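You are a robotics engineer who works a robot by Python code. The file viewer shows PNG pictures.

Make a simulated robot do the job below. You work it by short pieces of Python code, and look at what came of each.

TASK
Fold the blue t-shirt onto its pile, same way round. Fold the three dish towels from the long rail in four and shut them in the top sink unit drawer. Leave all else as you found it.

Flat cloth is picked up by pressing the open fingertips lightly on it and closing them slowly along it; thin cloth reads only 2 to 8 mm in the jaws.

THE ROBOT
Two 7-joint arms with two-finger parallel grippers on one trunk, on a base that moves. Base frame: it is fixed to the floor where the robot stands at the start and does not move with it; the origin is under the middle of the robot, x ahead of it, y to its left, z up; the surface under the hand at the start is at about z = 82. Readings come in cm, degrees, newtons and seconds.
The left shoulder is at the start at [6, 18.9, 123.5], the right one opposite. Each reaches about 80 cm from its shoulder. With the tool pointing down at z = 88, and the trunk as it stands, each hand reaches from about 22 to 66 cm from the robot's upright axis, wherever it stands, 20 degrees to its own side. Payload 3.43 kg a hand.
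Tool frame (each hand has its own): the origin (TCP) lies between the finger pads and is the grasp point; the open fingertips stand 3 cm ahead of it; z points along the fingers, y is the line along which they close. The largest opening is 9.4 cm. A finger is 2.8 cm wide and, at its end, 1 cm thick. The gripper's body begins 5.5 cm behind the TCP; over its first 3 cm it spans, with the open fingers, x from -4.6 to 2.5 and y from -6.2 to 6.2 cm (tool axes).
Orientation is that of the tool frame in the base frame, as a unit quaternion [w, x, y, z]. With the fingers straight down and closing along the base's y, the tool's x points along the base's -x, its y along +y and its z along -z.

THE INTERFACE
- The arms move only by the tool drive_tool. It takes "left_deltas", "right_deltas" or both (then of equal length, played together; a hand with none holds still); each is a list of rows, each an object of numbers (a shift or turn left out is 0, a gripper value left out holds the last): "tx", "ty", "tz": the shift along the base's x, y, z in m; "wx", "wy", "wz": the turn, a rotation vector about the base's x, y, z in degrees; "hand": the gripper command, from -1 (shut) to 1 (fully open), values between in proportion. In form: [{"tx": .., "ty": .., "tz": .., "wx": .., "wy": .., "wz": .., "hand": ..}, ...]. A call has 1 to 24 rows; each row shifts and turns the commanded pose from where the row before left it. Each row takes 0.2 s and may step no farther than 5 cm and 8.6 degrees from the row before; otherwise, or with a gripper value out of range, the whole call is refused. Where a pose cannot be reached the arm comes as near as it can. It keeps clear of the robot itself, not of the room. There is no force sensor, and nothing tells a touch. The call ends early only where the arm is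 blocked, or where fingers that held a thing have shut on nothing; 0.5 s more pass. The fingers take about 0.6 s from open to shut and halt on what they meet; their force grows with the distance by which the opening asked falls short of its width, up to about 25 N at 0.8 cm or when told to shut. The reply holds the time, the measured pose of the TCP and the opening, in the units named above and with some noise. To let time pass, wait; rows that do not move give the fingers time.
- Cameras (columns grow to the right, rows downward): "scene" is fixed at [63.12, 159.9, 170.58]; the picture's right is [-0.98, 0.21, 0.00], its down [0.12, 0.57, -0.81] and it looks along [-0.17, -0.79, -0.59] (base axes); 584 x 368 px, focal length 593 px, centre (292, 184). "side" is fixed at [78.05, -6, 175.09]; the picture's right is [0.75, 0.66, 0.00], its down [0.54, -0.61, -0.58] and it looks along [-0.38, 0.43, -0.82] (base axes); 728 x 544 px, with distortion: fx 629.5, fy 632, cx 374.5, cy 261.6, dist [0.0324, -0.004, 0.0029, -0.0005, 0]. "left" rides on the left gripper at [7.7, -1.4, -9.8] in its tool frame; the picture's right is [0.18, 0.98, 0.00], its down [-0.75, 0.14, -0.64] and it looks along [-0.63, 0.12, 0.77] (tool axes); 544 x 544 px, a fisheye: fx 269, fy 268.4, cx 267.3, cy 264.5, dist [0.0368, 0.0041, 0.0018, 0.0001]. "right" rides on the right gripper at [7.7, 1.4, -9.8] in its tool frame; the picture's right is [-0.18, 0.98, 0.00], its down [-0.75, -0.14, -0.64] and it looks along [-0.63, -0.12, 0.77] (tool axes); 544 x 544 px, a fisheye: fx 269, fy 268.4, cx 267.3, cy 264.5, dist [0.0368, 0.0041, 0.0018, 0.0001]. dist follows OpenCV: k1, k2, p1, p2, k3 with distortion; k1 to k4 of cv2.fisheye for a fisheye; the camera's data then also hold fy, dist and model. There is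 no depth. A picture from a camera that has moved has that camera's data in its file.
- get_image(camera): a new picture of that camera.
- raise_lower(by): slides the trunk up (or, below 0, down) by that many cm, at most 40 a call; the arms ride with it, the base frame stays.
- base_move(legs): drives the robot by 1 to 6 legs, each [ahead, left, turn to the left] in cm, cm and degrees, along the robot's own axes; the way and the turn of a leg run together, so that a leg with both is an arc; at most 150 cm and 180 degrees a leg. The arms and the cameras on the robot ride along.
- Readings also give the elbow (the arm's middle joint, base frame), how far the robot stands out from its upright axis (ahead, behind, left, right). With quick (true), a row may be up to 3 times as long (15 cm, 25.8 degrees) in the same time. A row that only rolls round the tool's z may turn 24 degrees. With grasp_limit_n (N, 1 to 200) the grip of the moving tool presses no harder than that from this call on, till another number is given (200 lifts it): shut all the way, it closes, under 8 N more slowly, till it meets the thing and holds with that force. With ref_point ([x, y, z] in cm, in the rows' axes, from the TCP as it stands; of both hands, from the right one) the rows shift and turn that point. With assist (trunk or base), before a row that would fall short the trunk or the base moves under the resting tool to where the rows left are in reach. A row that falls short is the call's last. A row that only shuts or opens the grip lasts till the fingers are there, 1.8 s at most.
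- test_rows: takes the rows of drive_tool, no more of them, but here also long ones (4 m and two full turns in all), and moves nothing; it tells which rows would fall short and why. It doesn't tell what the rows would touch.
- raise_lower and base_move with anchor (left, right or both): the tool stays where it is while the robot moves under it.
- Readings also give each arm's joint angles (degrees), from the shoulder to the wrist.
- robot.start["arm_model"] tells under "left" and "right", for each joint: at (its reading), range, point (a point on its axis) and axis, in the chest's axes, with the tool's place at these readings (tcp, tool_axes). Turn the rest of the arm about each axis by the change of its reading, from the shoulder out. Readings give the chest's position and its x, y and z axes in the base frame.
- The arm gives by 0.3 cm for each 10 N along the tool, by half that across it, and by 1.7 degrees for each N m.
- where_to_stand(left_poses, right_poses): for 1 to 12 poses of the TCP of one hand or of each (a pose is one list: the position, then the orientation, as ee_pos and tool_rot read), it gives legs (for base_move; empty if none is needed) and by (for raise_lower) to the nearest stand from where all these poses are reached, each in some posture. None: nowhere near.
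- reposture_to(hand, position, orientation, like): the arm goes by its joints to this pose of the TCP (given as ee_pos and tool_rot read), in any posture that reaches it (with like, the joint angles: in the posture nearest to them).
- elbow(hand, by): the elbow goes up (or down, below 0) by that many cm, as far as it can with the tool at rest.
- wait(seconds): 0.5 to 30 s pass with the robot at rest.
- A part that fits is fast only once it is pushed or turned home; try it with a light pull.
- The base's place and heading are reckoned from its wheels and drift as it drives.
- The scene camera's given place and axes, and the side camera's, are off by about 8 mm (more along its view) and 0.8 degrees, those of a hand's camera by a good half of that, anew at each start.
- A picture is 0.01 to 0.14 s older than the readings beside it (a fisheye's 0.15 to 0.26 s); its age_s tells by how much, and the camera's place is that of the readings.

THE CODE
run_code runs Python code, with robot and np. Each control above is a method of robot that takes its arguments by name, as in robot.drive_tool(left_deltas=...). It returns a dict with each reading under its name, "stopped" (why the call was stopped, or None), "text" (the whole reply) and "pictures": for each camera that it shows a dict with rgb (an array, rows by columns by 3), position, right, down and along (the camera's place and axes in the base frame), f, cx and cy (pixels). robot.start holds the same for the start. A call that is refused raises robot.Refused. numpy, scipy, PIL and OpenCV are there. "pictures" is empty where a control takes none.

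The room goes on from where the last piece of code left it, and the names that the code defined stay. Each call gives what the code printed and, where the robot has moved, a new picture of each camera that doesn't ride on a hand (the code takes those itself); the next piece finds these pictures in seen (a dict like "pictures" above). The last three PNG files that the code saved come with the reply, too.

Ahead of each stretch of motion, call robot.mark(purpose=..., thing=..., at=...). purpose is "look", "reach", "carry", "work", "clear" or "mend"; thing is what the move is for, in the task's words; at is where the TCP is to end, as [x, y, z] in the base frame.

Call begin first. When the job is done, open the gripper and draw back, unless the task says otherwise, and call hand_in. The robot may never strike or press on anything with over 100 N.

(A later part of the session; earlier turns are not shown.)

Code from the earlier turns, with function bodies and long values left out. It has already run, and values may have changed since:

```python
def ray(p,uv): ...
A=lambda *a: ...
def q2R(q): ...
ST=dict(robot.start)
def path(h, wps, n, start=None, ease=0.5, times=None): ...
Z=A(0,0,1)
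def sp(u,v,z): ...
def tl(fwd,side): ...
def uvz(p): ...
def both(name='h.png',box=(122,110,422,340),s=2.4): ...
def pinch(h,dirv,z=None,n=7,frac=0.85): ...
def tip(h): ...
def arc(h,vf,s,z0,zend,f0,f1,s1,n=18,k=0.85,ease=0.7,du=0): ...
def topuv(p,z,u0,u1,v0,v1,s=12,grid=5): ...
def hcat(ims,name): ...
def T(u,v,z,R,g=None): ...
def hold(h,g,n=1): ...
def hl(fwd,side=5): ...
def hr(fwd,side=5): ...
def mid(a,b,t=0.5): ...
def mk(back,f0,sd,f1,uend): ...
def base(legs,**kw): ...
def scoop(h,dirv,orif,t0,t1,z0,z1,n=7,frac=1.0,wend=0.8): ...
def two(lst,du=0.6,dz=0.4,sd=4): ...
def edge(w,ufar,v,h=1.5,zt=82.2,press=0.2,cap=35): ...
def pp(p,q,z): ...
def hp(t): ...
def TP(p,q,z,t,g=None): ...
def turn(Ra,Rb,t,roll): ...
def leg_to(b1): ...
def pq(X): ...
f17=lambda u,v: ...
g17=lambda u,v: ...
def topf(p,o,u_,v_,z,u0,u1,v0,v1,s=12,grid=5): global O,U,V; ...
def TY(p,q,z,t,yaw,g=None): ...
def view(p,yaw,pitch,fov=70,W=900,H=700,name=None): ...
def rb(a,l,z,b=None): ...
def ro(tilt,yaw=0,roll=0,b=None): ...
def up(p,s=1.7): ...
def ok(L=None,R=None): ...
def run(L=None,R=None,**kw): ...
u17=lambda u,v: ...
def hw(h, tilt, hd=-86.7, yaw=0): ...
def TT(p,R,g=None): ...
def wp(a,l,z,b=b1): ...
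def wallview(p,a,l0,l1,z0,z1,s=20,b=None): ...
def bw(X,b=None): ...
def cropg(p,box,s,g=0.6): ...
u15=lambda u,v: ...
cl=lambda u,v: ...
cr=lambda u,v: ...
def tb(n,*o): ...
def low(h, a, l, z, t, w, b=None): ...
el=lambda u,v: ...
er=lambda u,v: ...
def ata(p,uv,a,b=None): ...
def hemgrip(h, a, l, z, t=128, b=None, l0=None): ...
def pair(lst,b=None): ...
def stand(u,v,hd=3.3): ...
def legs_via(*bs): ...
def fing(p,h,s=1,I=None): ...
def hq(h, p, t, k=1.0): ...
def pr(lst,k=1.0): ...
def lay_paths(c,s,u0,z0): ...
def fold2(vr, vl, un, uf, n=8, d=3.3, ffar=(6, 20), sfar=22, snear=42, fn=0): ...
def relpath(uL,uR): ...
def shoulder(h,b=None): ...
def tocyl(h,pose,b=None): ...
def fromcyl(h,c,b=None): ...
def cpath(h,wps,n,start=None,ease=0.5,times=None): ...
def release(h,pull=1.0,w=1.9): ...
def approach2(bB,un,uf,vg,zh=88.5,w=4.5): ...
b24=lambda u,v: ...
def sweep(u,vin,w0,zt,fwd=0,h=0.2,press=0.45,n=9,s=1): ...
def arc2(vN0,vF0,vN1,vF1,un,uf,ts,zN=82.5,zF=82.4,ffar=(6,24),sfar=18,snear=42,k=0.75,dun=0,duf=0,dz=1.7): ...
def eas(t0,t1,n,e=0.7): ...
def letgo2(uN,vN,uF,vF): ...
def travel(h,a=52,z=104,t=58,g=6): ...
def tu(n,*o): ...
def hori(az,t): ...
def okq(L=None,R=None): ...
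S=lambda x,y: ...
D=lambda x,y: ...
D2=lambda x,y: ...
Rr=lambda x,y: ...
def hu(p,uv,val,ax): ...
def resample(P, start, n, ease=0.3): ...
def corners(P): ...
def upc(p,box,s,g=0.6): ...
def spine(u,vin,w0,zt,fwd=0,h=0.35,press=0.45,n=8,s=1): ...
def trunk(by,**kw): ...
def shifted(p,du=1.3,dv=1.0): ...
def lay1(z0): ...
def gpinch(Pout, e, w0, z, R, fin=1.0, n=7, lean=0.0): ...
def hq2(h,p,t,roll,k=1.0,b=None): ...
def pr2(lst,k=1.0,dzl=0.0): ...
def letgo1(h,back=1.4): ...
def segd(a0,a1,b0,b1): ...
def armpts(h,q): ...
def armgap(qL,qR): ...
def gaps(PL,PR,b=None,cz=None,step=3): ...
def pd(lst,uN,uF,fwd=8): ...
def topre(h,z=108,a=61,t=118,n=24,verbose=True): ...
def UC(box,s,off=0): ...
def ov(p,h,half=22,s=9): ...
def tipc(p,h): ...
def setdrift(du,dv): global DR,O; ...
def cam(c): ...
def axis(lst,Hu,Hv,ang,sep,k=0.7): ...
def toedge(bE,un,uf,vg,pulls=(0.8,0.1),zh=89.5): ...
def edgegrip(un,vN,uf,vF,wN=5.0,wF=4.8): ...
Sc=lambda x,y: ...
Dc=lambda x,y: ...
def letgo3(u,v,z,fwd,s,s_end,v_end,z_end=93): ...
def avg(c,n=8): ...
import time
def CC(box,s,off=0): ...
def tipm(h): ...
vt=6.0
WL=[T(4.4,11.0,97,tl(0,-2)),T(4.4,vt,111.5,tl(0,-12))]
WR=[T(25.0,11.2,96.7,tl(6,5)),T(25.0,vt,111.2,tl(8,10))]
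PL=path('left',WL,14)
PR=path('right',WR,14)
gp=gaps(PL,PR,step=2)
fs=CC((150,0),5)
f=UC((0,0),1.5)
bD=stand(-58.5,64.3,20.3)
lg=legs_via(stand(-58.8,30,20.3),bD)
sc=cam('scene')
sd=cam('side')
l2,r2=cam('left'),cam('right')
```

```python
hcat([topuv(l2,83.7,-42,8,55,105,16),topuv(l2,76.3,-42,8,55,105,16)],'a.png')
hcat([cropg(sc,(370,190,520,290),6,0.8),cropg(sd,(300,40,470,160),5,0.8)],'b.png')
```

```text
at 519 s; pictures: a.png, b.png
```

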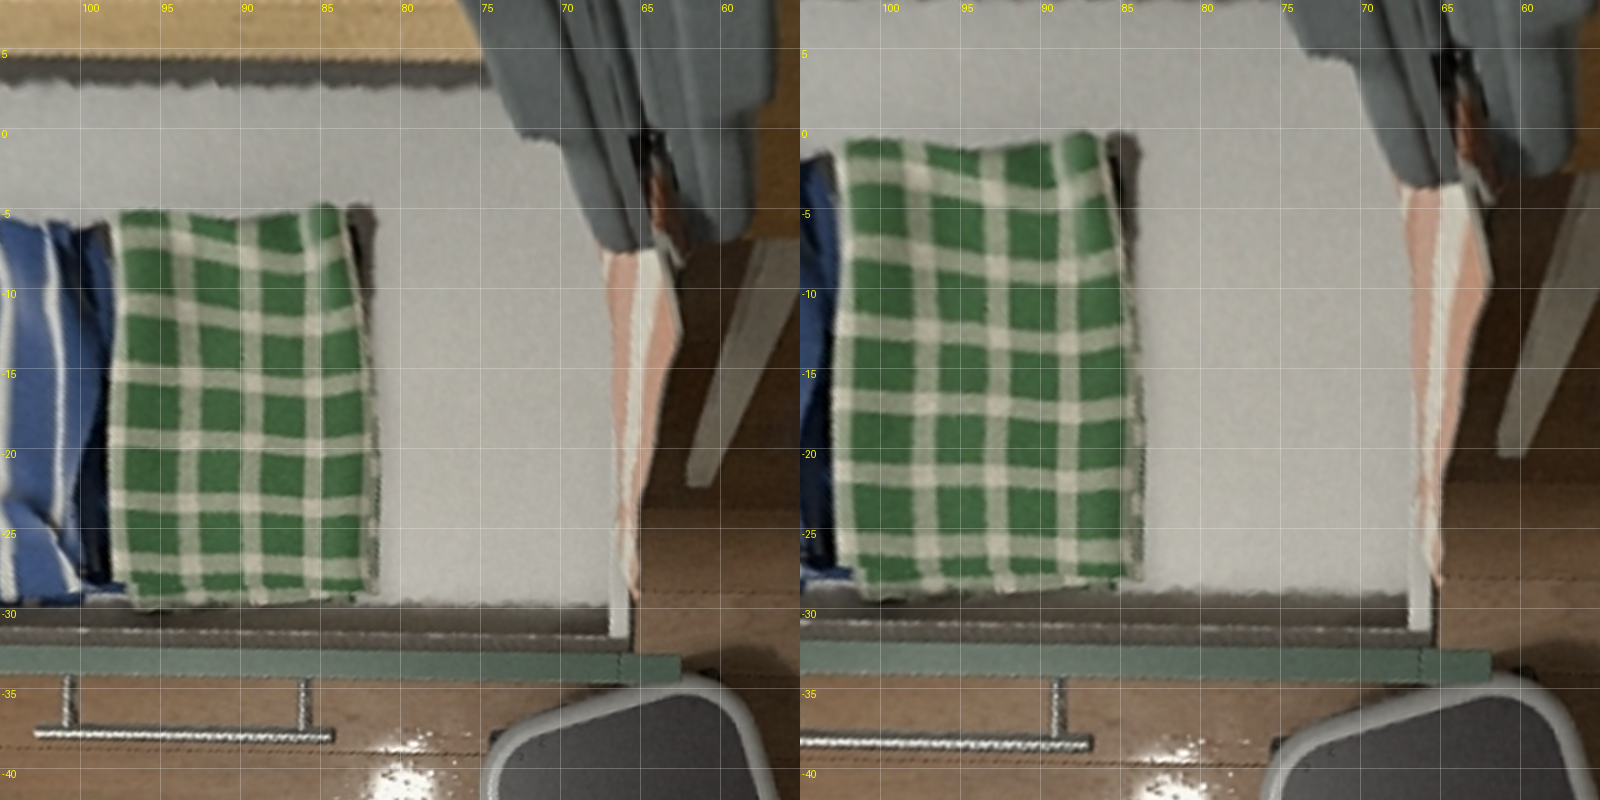

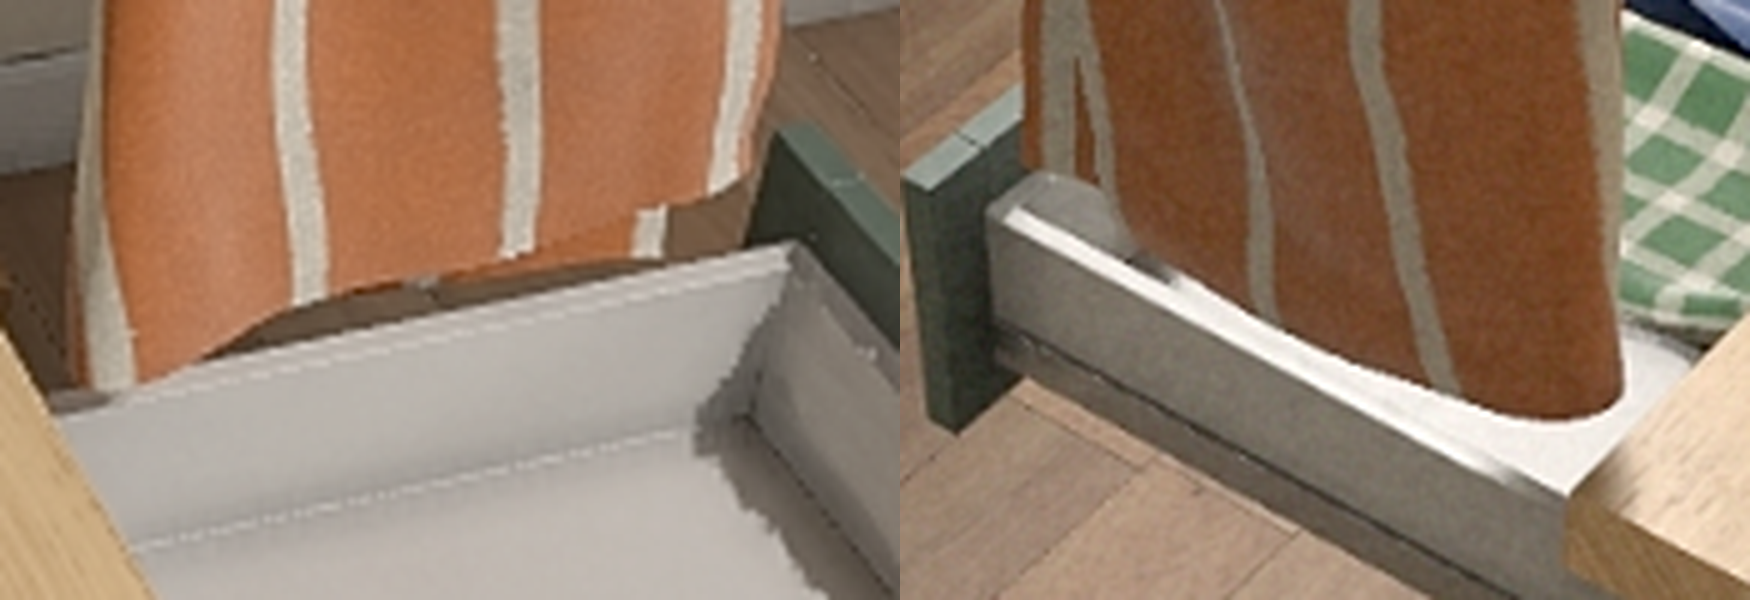

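```python
uN,uF=-26.5,-5.9
WL,WR=pd([(68.3,118.3,-12,10),(68.7,112.3,-12,11),(70.8,109.5,-11,12),(74.3,106.3,-10,13),(79.5,102.4,-8,14)],uN,uF)
PL=path('left',WL,22,ease=0.3); PR=path('right',WR,22,ease=0.3)
gp=gaps(PL,PR,step=3); print(ok(PL,PR),gp)
# rest of the lay, for reach
v0=68.5
W2L,W2R=pd([(v0+17.8,96.2,-6,15),(v0+21.3,89.8,-4,17),(v0+14.3,87.6,-3,17),(v0+8.5,84.3,-1,17),(v0+4.8,80.6,1,17),(v0+2.9,77.7,2,17)],uN,uF)
QL=PL+path('left',W2L,24,start=PL[-1]); QR=PR+path('right',W2R,24,start=PR[-1])
print(gaps(QL,QR,step=3))
C=corners([(p,R,0.5) for p,R,g in QR]); print(C[-1].round(1))
C=corners([(p,R,0.5) for p,R,g in QL]); print(C[-1].round(1))
```

```text
True [(17.1, np.float64(0.0)), (17.4, np.float64(0.0)), (17.9, np.float64(0.0)), (18.3, np.float64(0.0)), (18.6, np.float64(0.0)), (18.7, np.float64(0.0)), (18.6, np.float64(0.0)), (18.5, np.float64(0.0))]
[(17.1, np.float64(0.0)), (17.4, np.float64(0.0)), (17.9, np.float64(0.0)), (18.3, np.float64(0.0)), (18.6, np.float64(0.0)), (18.7, np.float64(0.0)), (18.6, np.float64(0.0)), (18.5, np.float64(0.0)), (18.5, np.float64(0.0)), (18.4, np.float64(0.0)), (18.4, np.float64(0.0)), (17.9, np.float64(0.0)), (16.6, np.float64(0.0)), (14.8, np.float64(0.0)), (13.3, np.float64(0.0)), (12.5, np.float64(0.0))]
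[[ -4.5  70.1  77.4]
 [ -4.5  72.5  78.1]
 [ -7.3  70.3  77. ]
 [ -7.3  72.7  77.7]
 [ -2.5  62.8  84.4]
 [ -2.9  62.   87.2]
 [ -2.5  74.7  88. ]
 [ -2.9  73.8  90.9]
 [ -9.6  63.1  83.5]
 [-10.   62.2  86.3]
 [ -9.6  75.   87.1]
 [-10.   74.1  89.9]
 [-16.9  65.6  86.1]
 [-16.9  71.4  87.9]]
[[-25.1  70.2  77.8]
 [-25.1  72.6  77.9]
 [-27.9  70.2  77.8]
 [-27.9  72.6  77.9]
 [-21.9  64.9  86.1]
 [-21.9  64.8  89.1]
 [-21.9  77.3  86.6]
 [-21.9  77.2  89.6]
 [-29.   64.9  86.1]
 [-29.   64.8  89.1]
 [-29.   77.3  86.6]
 [-29.   77.2  89.6]
 [-36.   68.   89. ]
 [-36.   74.   89.2]]
at 520 s; pictures: scene, side
```

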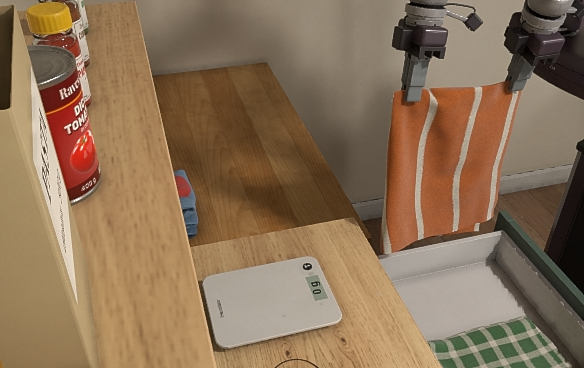

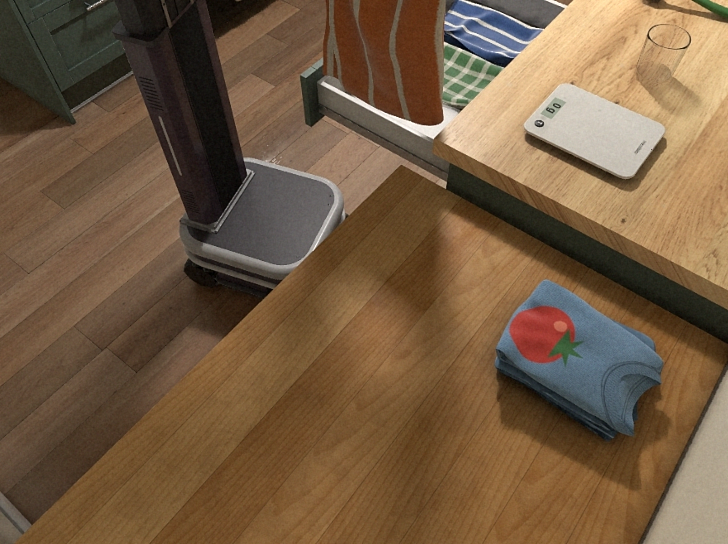

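```python
robot.mark(purpose='work',thing='orange dish towel',at=[float(x) for x in PL[-1][0]])
run(PL,PR)
sc=cam('scene'); sd=cam('side'); l2,r2=cam('left'),cam('right')
hcat([up(l2,1.5),up(r2,1.5)],'a.png')
hcat([topuv(l2,76.4,-38,4,60,100,18),topuv(r2,76.4,-38,4,60,100,18)],'b.png')
hcat([cropg(sc,(370,150,584,368),4,0.8),cropg(sd,(300,0,520,170),4,0.8)],'c.png')
```

```text
left [ -2.19  81.23 105.6 ] err [-0.07 -0.04  0.08] 0.3° z [ 0.01 -0.14 -0.99] y [-0.06  0.99 -0.14] w 0.37 q [-17.2, 26.7, 35.3, 106.6, 36.0, 13.9, -35.0]
right [ 17.98  81.32 105.13] err [-0.12  0.03 -0.  ] 0.1° z [ 0.12  0.25 -0.96] y [-0.06  0.97  0.24] w 0.61 q [-18.6, 51.6, 17.5, 77.0, 19.4, 20.1, 19.2]
base [-32.81, 62.22, 20.5] chest z 133.19 t 524.6 stopped None
at 525 s; pictures: scene, side, a.png, b.png, c.png
```

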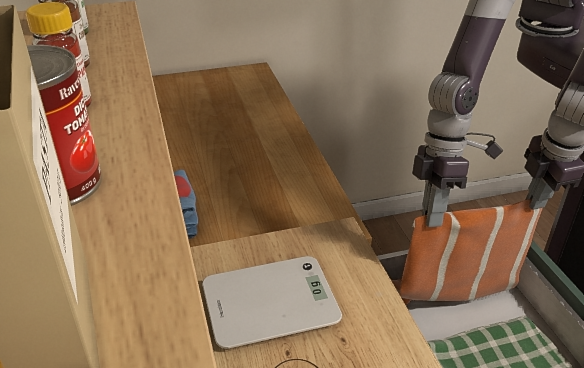

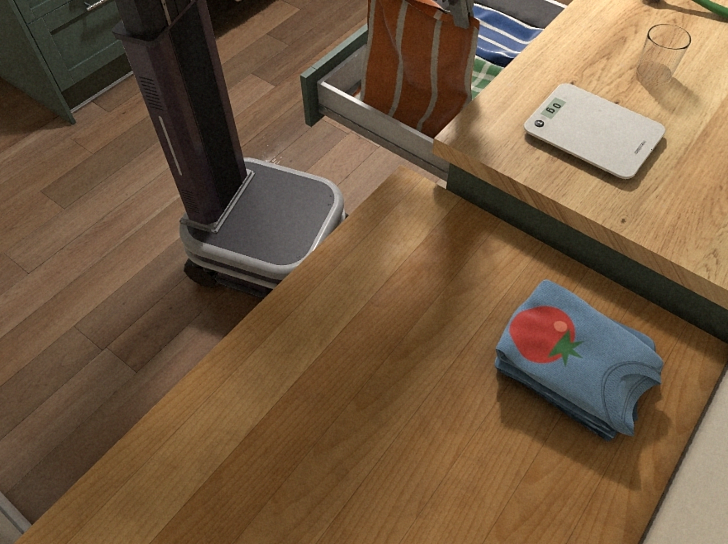

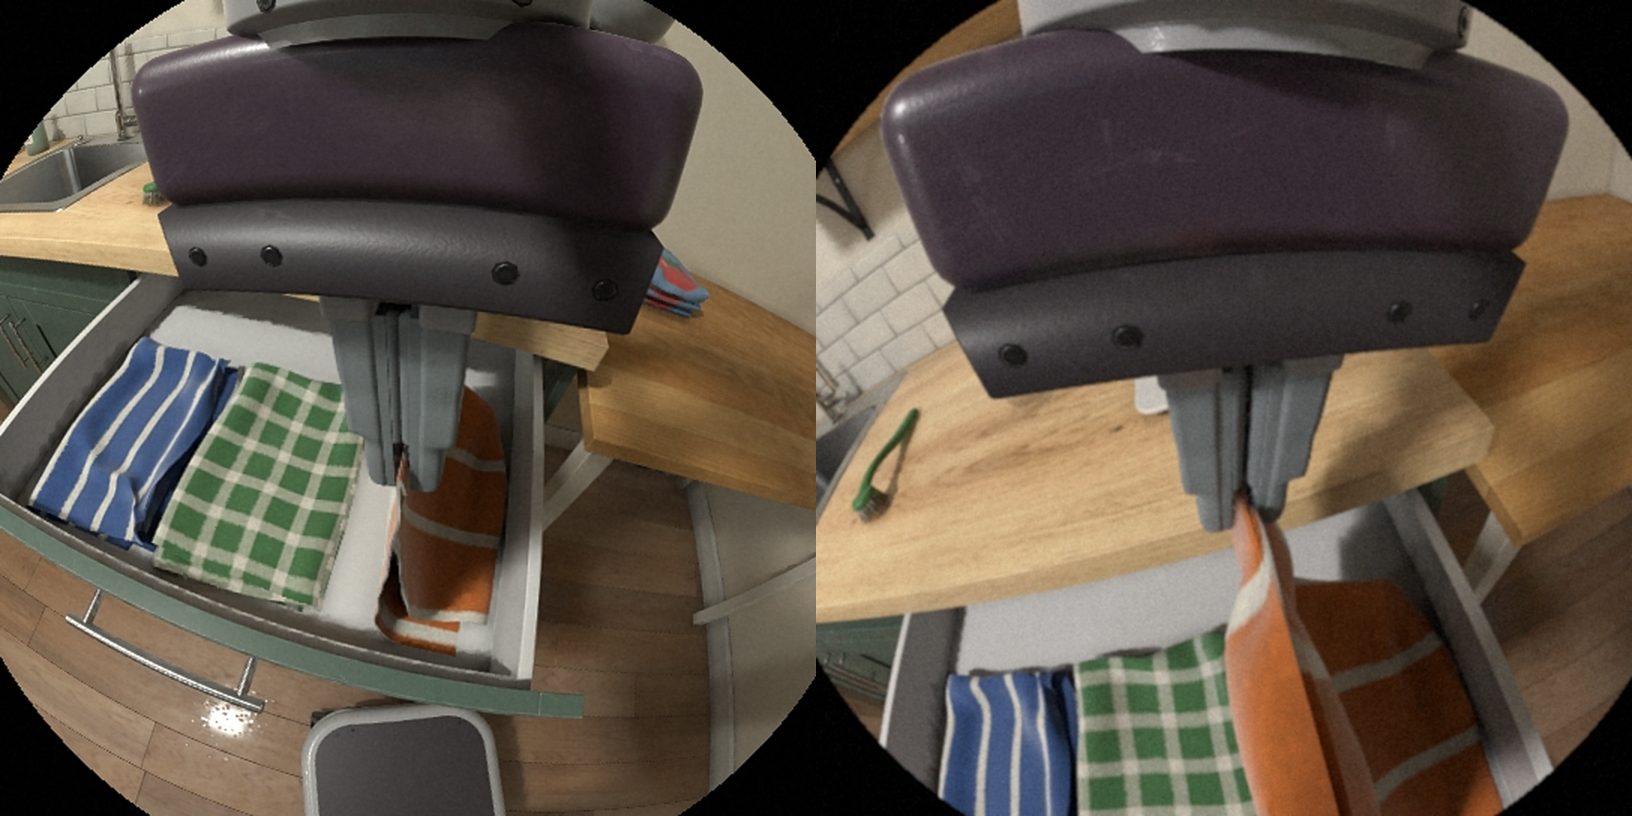

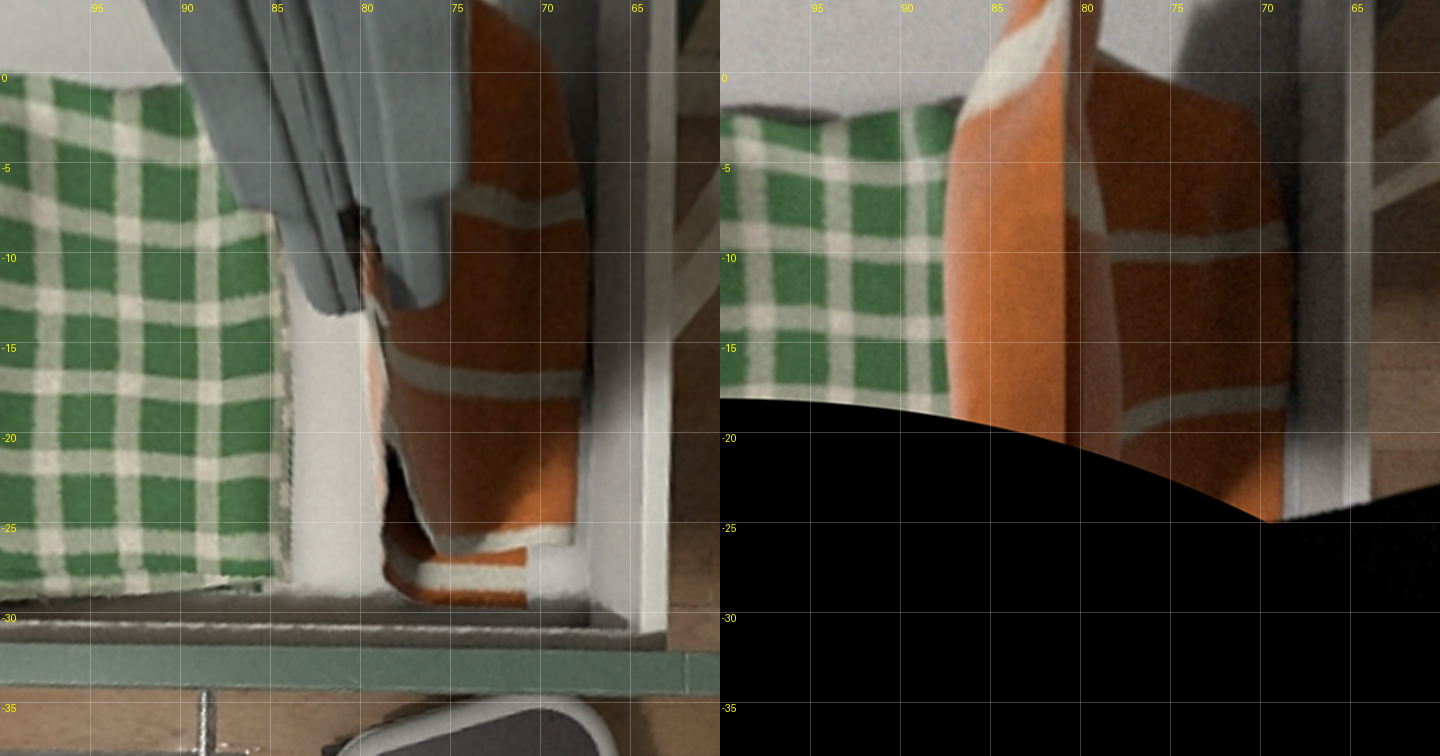

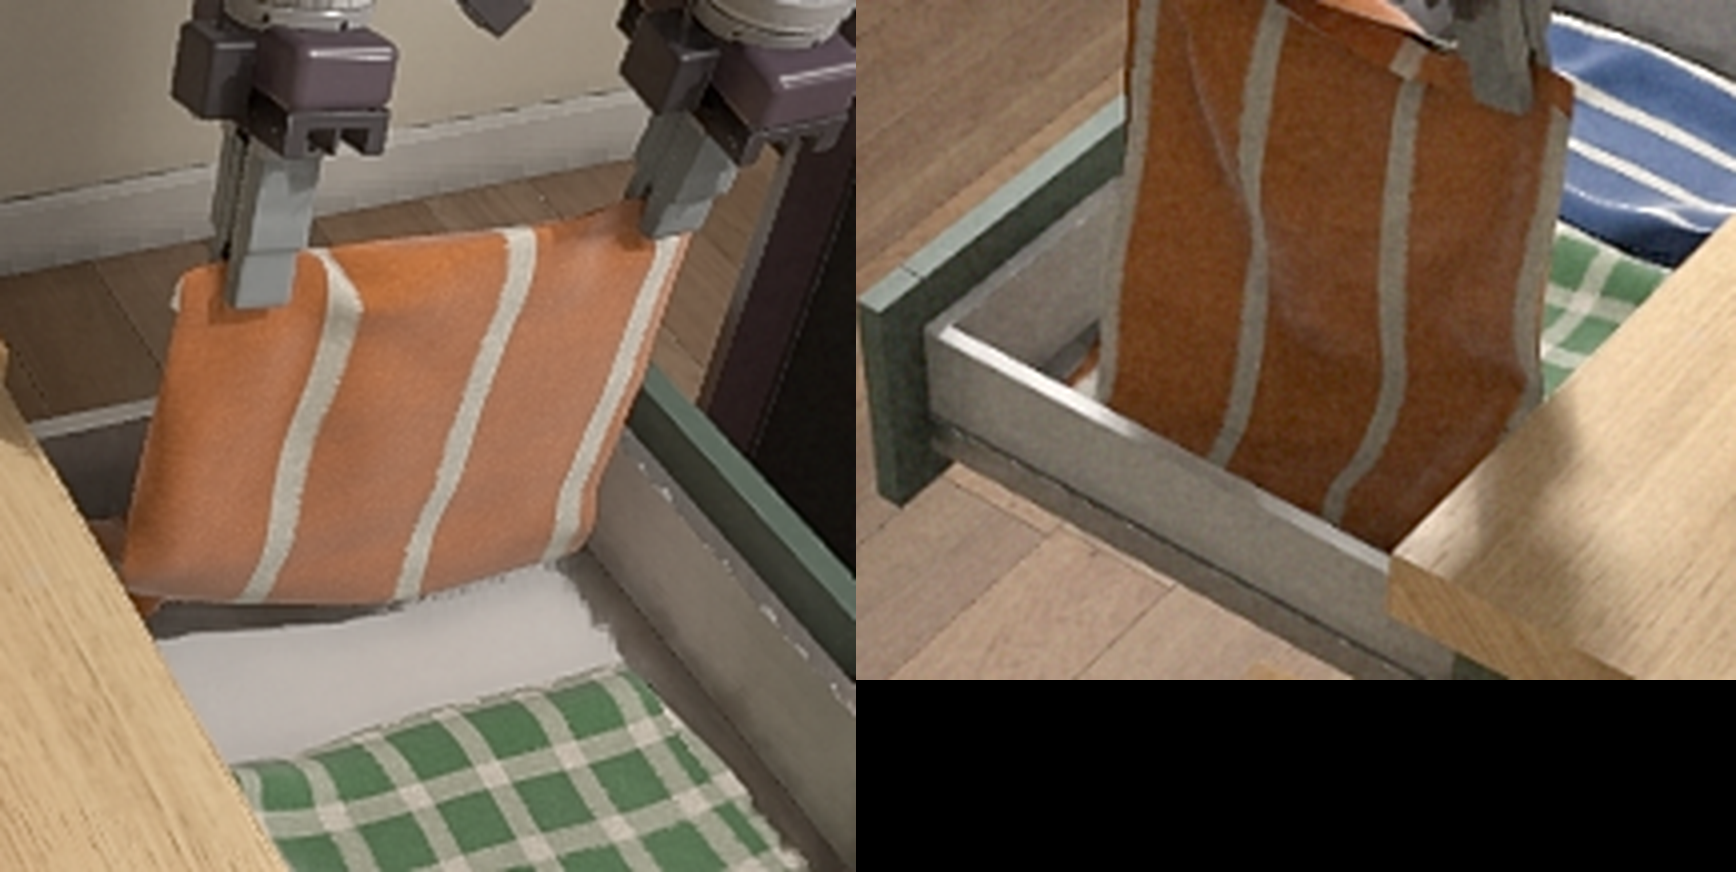

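```python
def intool(p,h,px,x=1.4):
    P,R=A(ST[h+'_ee_pos']),q2R(ST[h+'_tool_rot']); o=R.inv().apply(A(p['position'])-P); d=R.inv().apply(ray(p,px)[0]); return (o+d*(x-o[0])/d[0]).round(2)
f=UC((0,0),1.5)
for q in ((370,478),(441,485),(366,437),(352,433),(455,447),(331,321),(468,334),(322,298),(477,312)): print(q,intool(l2,'left',f(*q)))
v0=68.9
for sn,sf,fw in ((2,17,8),(1,12,8),(0,11,8),(0,9,8),(-2,8,8),(0,6,10),(-3,5,10)):
    WL,WR=pd([(v0+16.5,97.2,-6,14),(v0+19.8,91.5,-4,14),(v0+14.3,88,-3,13),(v0+8.5,84.3,sn-2,(13+sf)/2),(v0+4.8,80.6,sn-1,sf),(v0+2.9,77.9,sn,sf)],uN,uF,fw)
    QL=path('left',WL,30); QR=path('right',WR,30)
    print(sn,sf,fw,[g[0] for g in gaps(QL,QR,step=1)][-12::2])
```

```text
(370, 478) [1.4  0.93 2.41]
(441, 485) [ 1.4  -1.51  2.13]
(366, 437) [1.4  0.85 0.05]
(352, 433) [ 1.4   1.27 -0.04]
(455, 447) [ 1.4  -1.78 -0.1 ]
(331, 321) [ 1.4   1.3  -4.12]
(468, 334) [ 1.4  -1.74 -4.16]
(322, 298) [ 1.4   1.42 -4.72]
(477, 312) [ 1.4  -1.87 -4.75]
2 17 8 [15.4, 14.5, 14.1, 13.7, 13.2, 12.8]
1 12 8 [15.3, 14.4, 13.7, 13.2, 12.7, 12.3]
0 11 8 [15.5, 14.8, 14.1, 13.5, 13.1, 12.7]
0 9 8 [15.4, 14.5, 13.7, 13.1, 12.6, 12.2]
-2 8 8 [15.9, 15.4, 14.6, 14.0, 13.5, 13.2]
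0 6 10 [14.7, 13.8, 12.8, 12.0, 11.6, 11.2]
-3 5 10 [15.5, 15.1, 14.2, 13.4, 13.0, 12.7]
at 525 s; pictures: none, as the robot has not moved
```

```python
WL,WR=pd([(v0+16.0,97.6,-6,14),(v0+19.6,91.8,-5,13)],uN,uF,8)
PL=path('left',WL,10,ease=0.4); PR=path('right',WR,10,ease=0.4)
gp=gaps(PL,PR); print(gp); assert min(g[0] for g in gp)>10.5
robot.mark(purpose='work',thing='orange dish towel',at=[float(x) for x in PL[-1][0]])
run(PL,PR)
sc=cam('scene'); sd=cam('side'); l2,r2=cam('left'),cam('right')
hcat([up(l2,1.5),up(r2,1.5)],'a.png')
hcat([topuv(l2,76.6,-38,4,60,100,18),topuv(r2,76.6,-38,4,60,100,18)],'b.png')
hcat([cropg(sc,(370,150,584,368),4,0.8),cropg(sd,(300,0,520,170),4,0.8)],'c.png')
```

```text
[(18.5, np.float64(0.0)), (18.2, np.float64(0.0)), (17.8, np.float64(0.0)), (17.6, np.float64(0.0))]
left [-2.64 90.14 95.03] err [-0.01  0.04  0.09] 0.5° z [ 0.01 -0.09 -1.  ] y [-0.06  0.99 -0.09] w 0.37 q [-3.3, 40.3, 48.6, 85.3, 38.0, 8.3, -51.5]
right [17.45 90.32 94.55] err [-0.12 -0.01  0.01] 0.2° z [ 0.13  0.23 -0.96] y [-0.06  0.97  0.22] w 0.61 q [-26.9, 82.1, 7.0, 48.7, 7.7, 27.4, 38.4]
base [-32.81, 62.22, 20.5] chest z 133.16 t 527.4 stopped None
at 528 s; pictures: scene, side, a.png, b.png, c.png
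```

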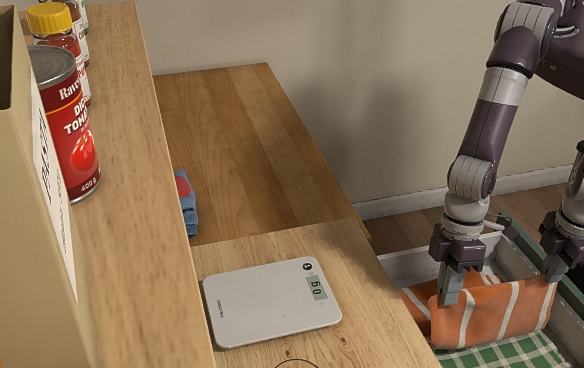

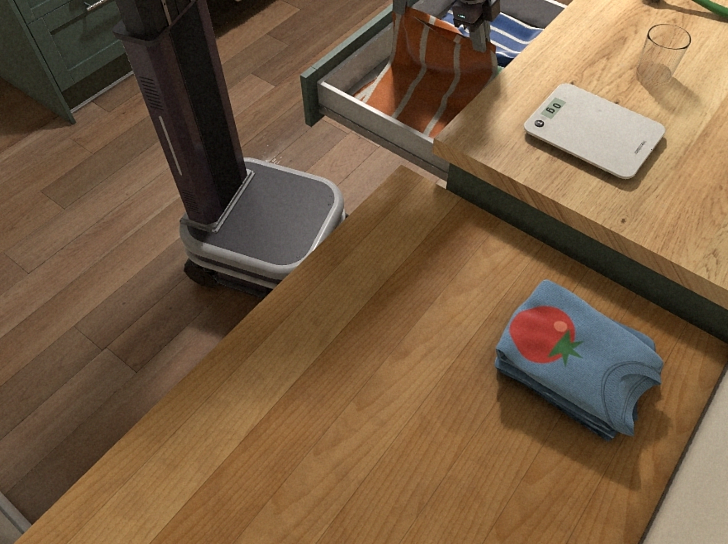

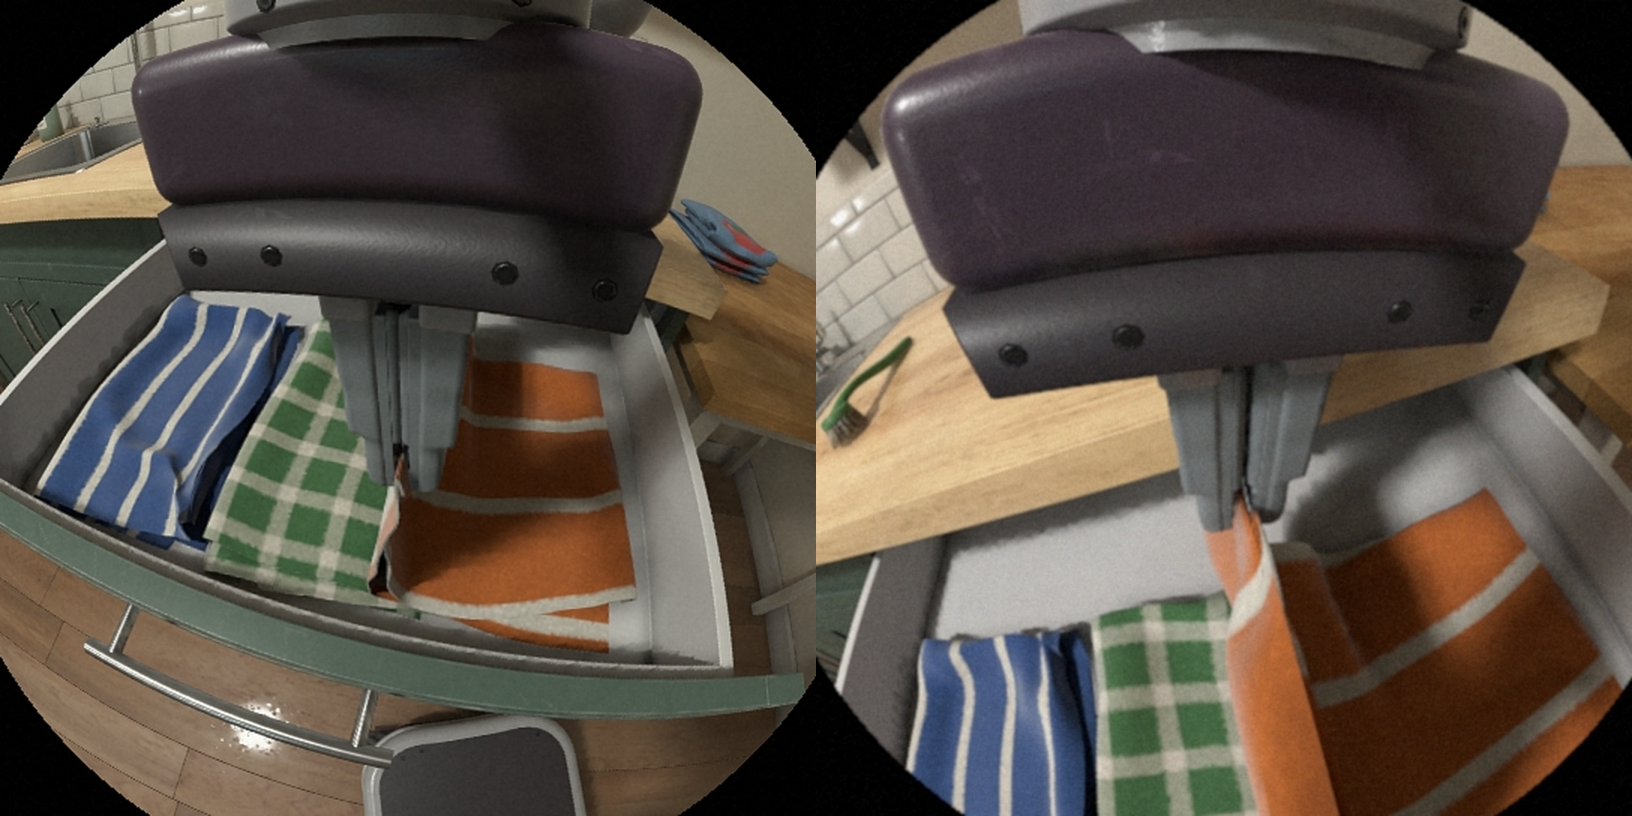

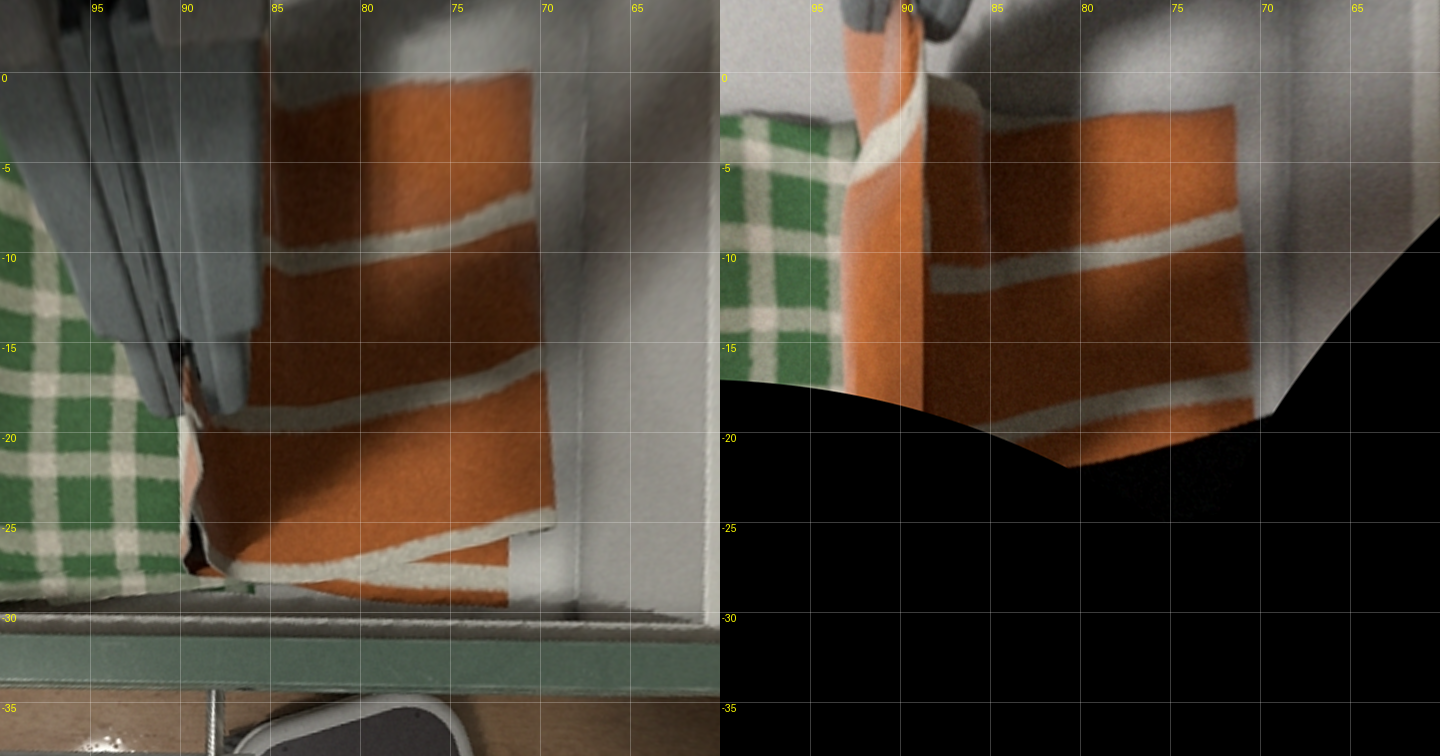

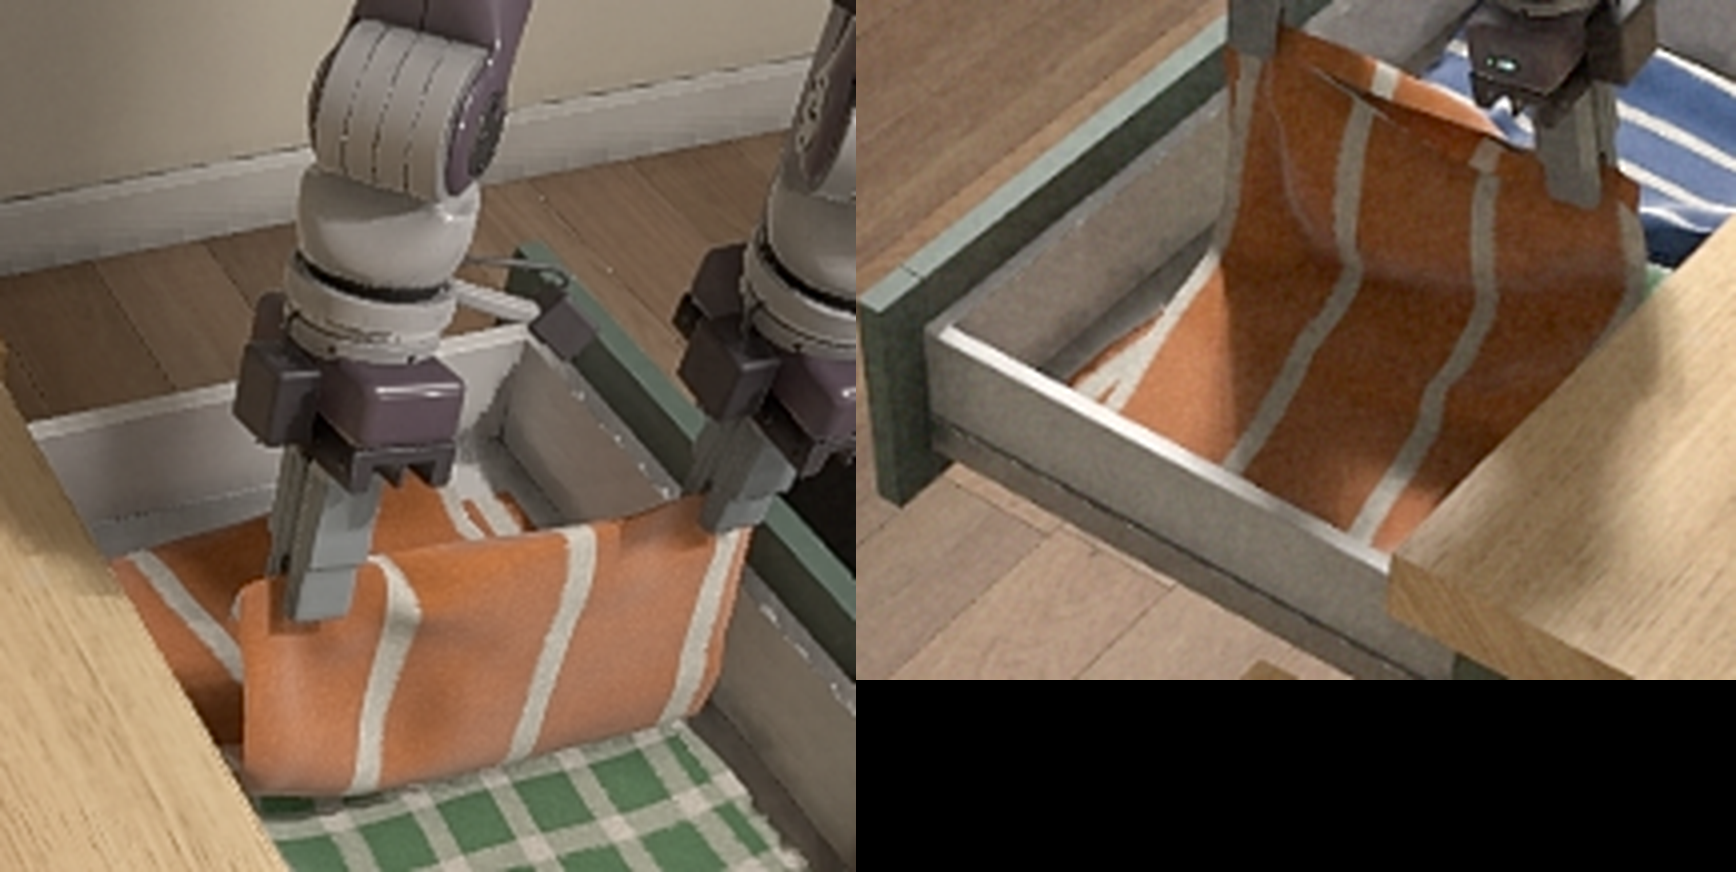

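```python
v0=69.7; uN2,uF2=-26.0,-5.4
lst=[(v0+14.0,88.2,-4,12),(v0+8.5,84.5,-3,10),(v0+4.8,80.8,-1,8),(v0+2.9,77.9,0,8)]
WL,_=pd(lst,uN2,uF2,8); _,WR=pd([(v+0.5,z,a,b) for v,z,a,b in lst],uN2,uF2,8)
PL=path('left',WL,16,ease=0.4); PR=path('right',WR,16,ease=0.4)
gp=gaps(PL,PR,step=1); print([g[0] for g in gp]); assert min(g[0] for g in gp)>10.5
print(corners([(p,R,0.5) for p,R,g in PR])[-1].round(1)[4:])
robot.mark(purpose='work',thing='orange dish towel',at=[float(x) for x in PL[-1][0]])
run(PL,PR)
sc=cam('scene'); sd=cam('side'); l2,r2=cam('left'),cam('right')
hcat([up(l2,1.5),up(r2,1.5)],'a.png')
hcat([cropg(sc,(370,150,584,368),4,0.8),cropg(sd,(300,0,520,170),4,0.8)],'c.png')
```

```text
[17.4, 17.3, 17.1, 16.8, 16.5, 16.1, 15.7, 15.3, 14.8, 14.1, 13.4, 12.7, 12.3, 12.0, 11.7, 11.5]
[[ -2.   65.7  85.9]
 [ -2.4  65.3  88.8]
 [ -2.   78.   87.6]
 [ -2.4  77.6  90.5]
 [ -9.1  65.8  84.9]
 [ -9.5  65.4  87.8]
 [ -9.1  78.1  86.6]
 [ -9.5  77.7  89.5]
 [-16.4  68.8  87.1]
 [-16.4  74.7  87.9]]
left [-1.14 73.85 81.14] err [ 0.06 -0.14  0.09] 0.4° z [ 0.01  0.   -1.  ] y [-0.06  1.    0.  ] w 0.37 q [-35.0, 79.1, 25.8, 74.8, 49.9, -0.3, -31.8]
right [18.81 75.03 80.68] err [-0.14 -0.21 -0.01] 0.4° z [ 0.14  0.15 -0.98] y [-0.06  0.99  0.14] w 0.61 q [-14.0, 93.8, 14.4, 46.6, 11.0, 14.0, 21.1]
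base [-32.81, 62.22, 20.5] chest z 133.18 t 531.1 stopped None
at 531 s; pictures: scene, side, a.png, c.png
```

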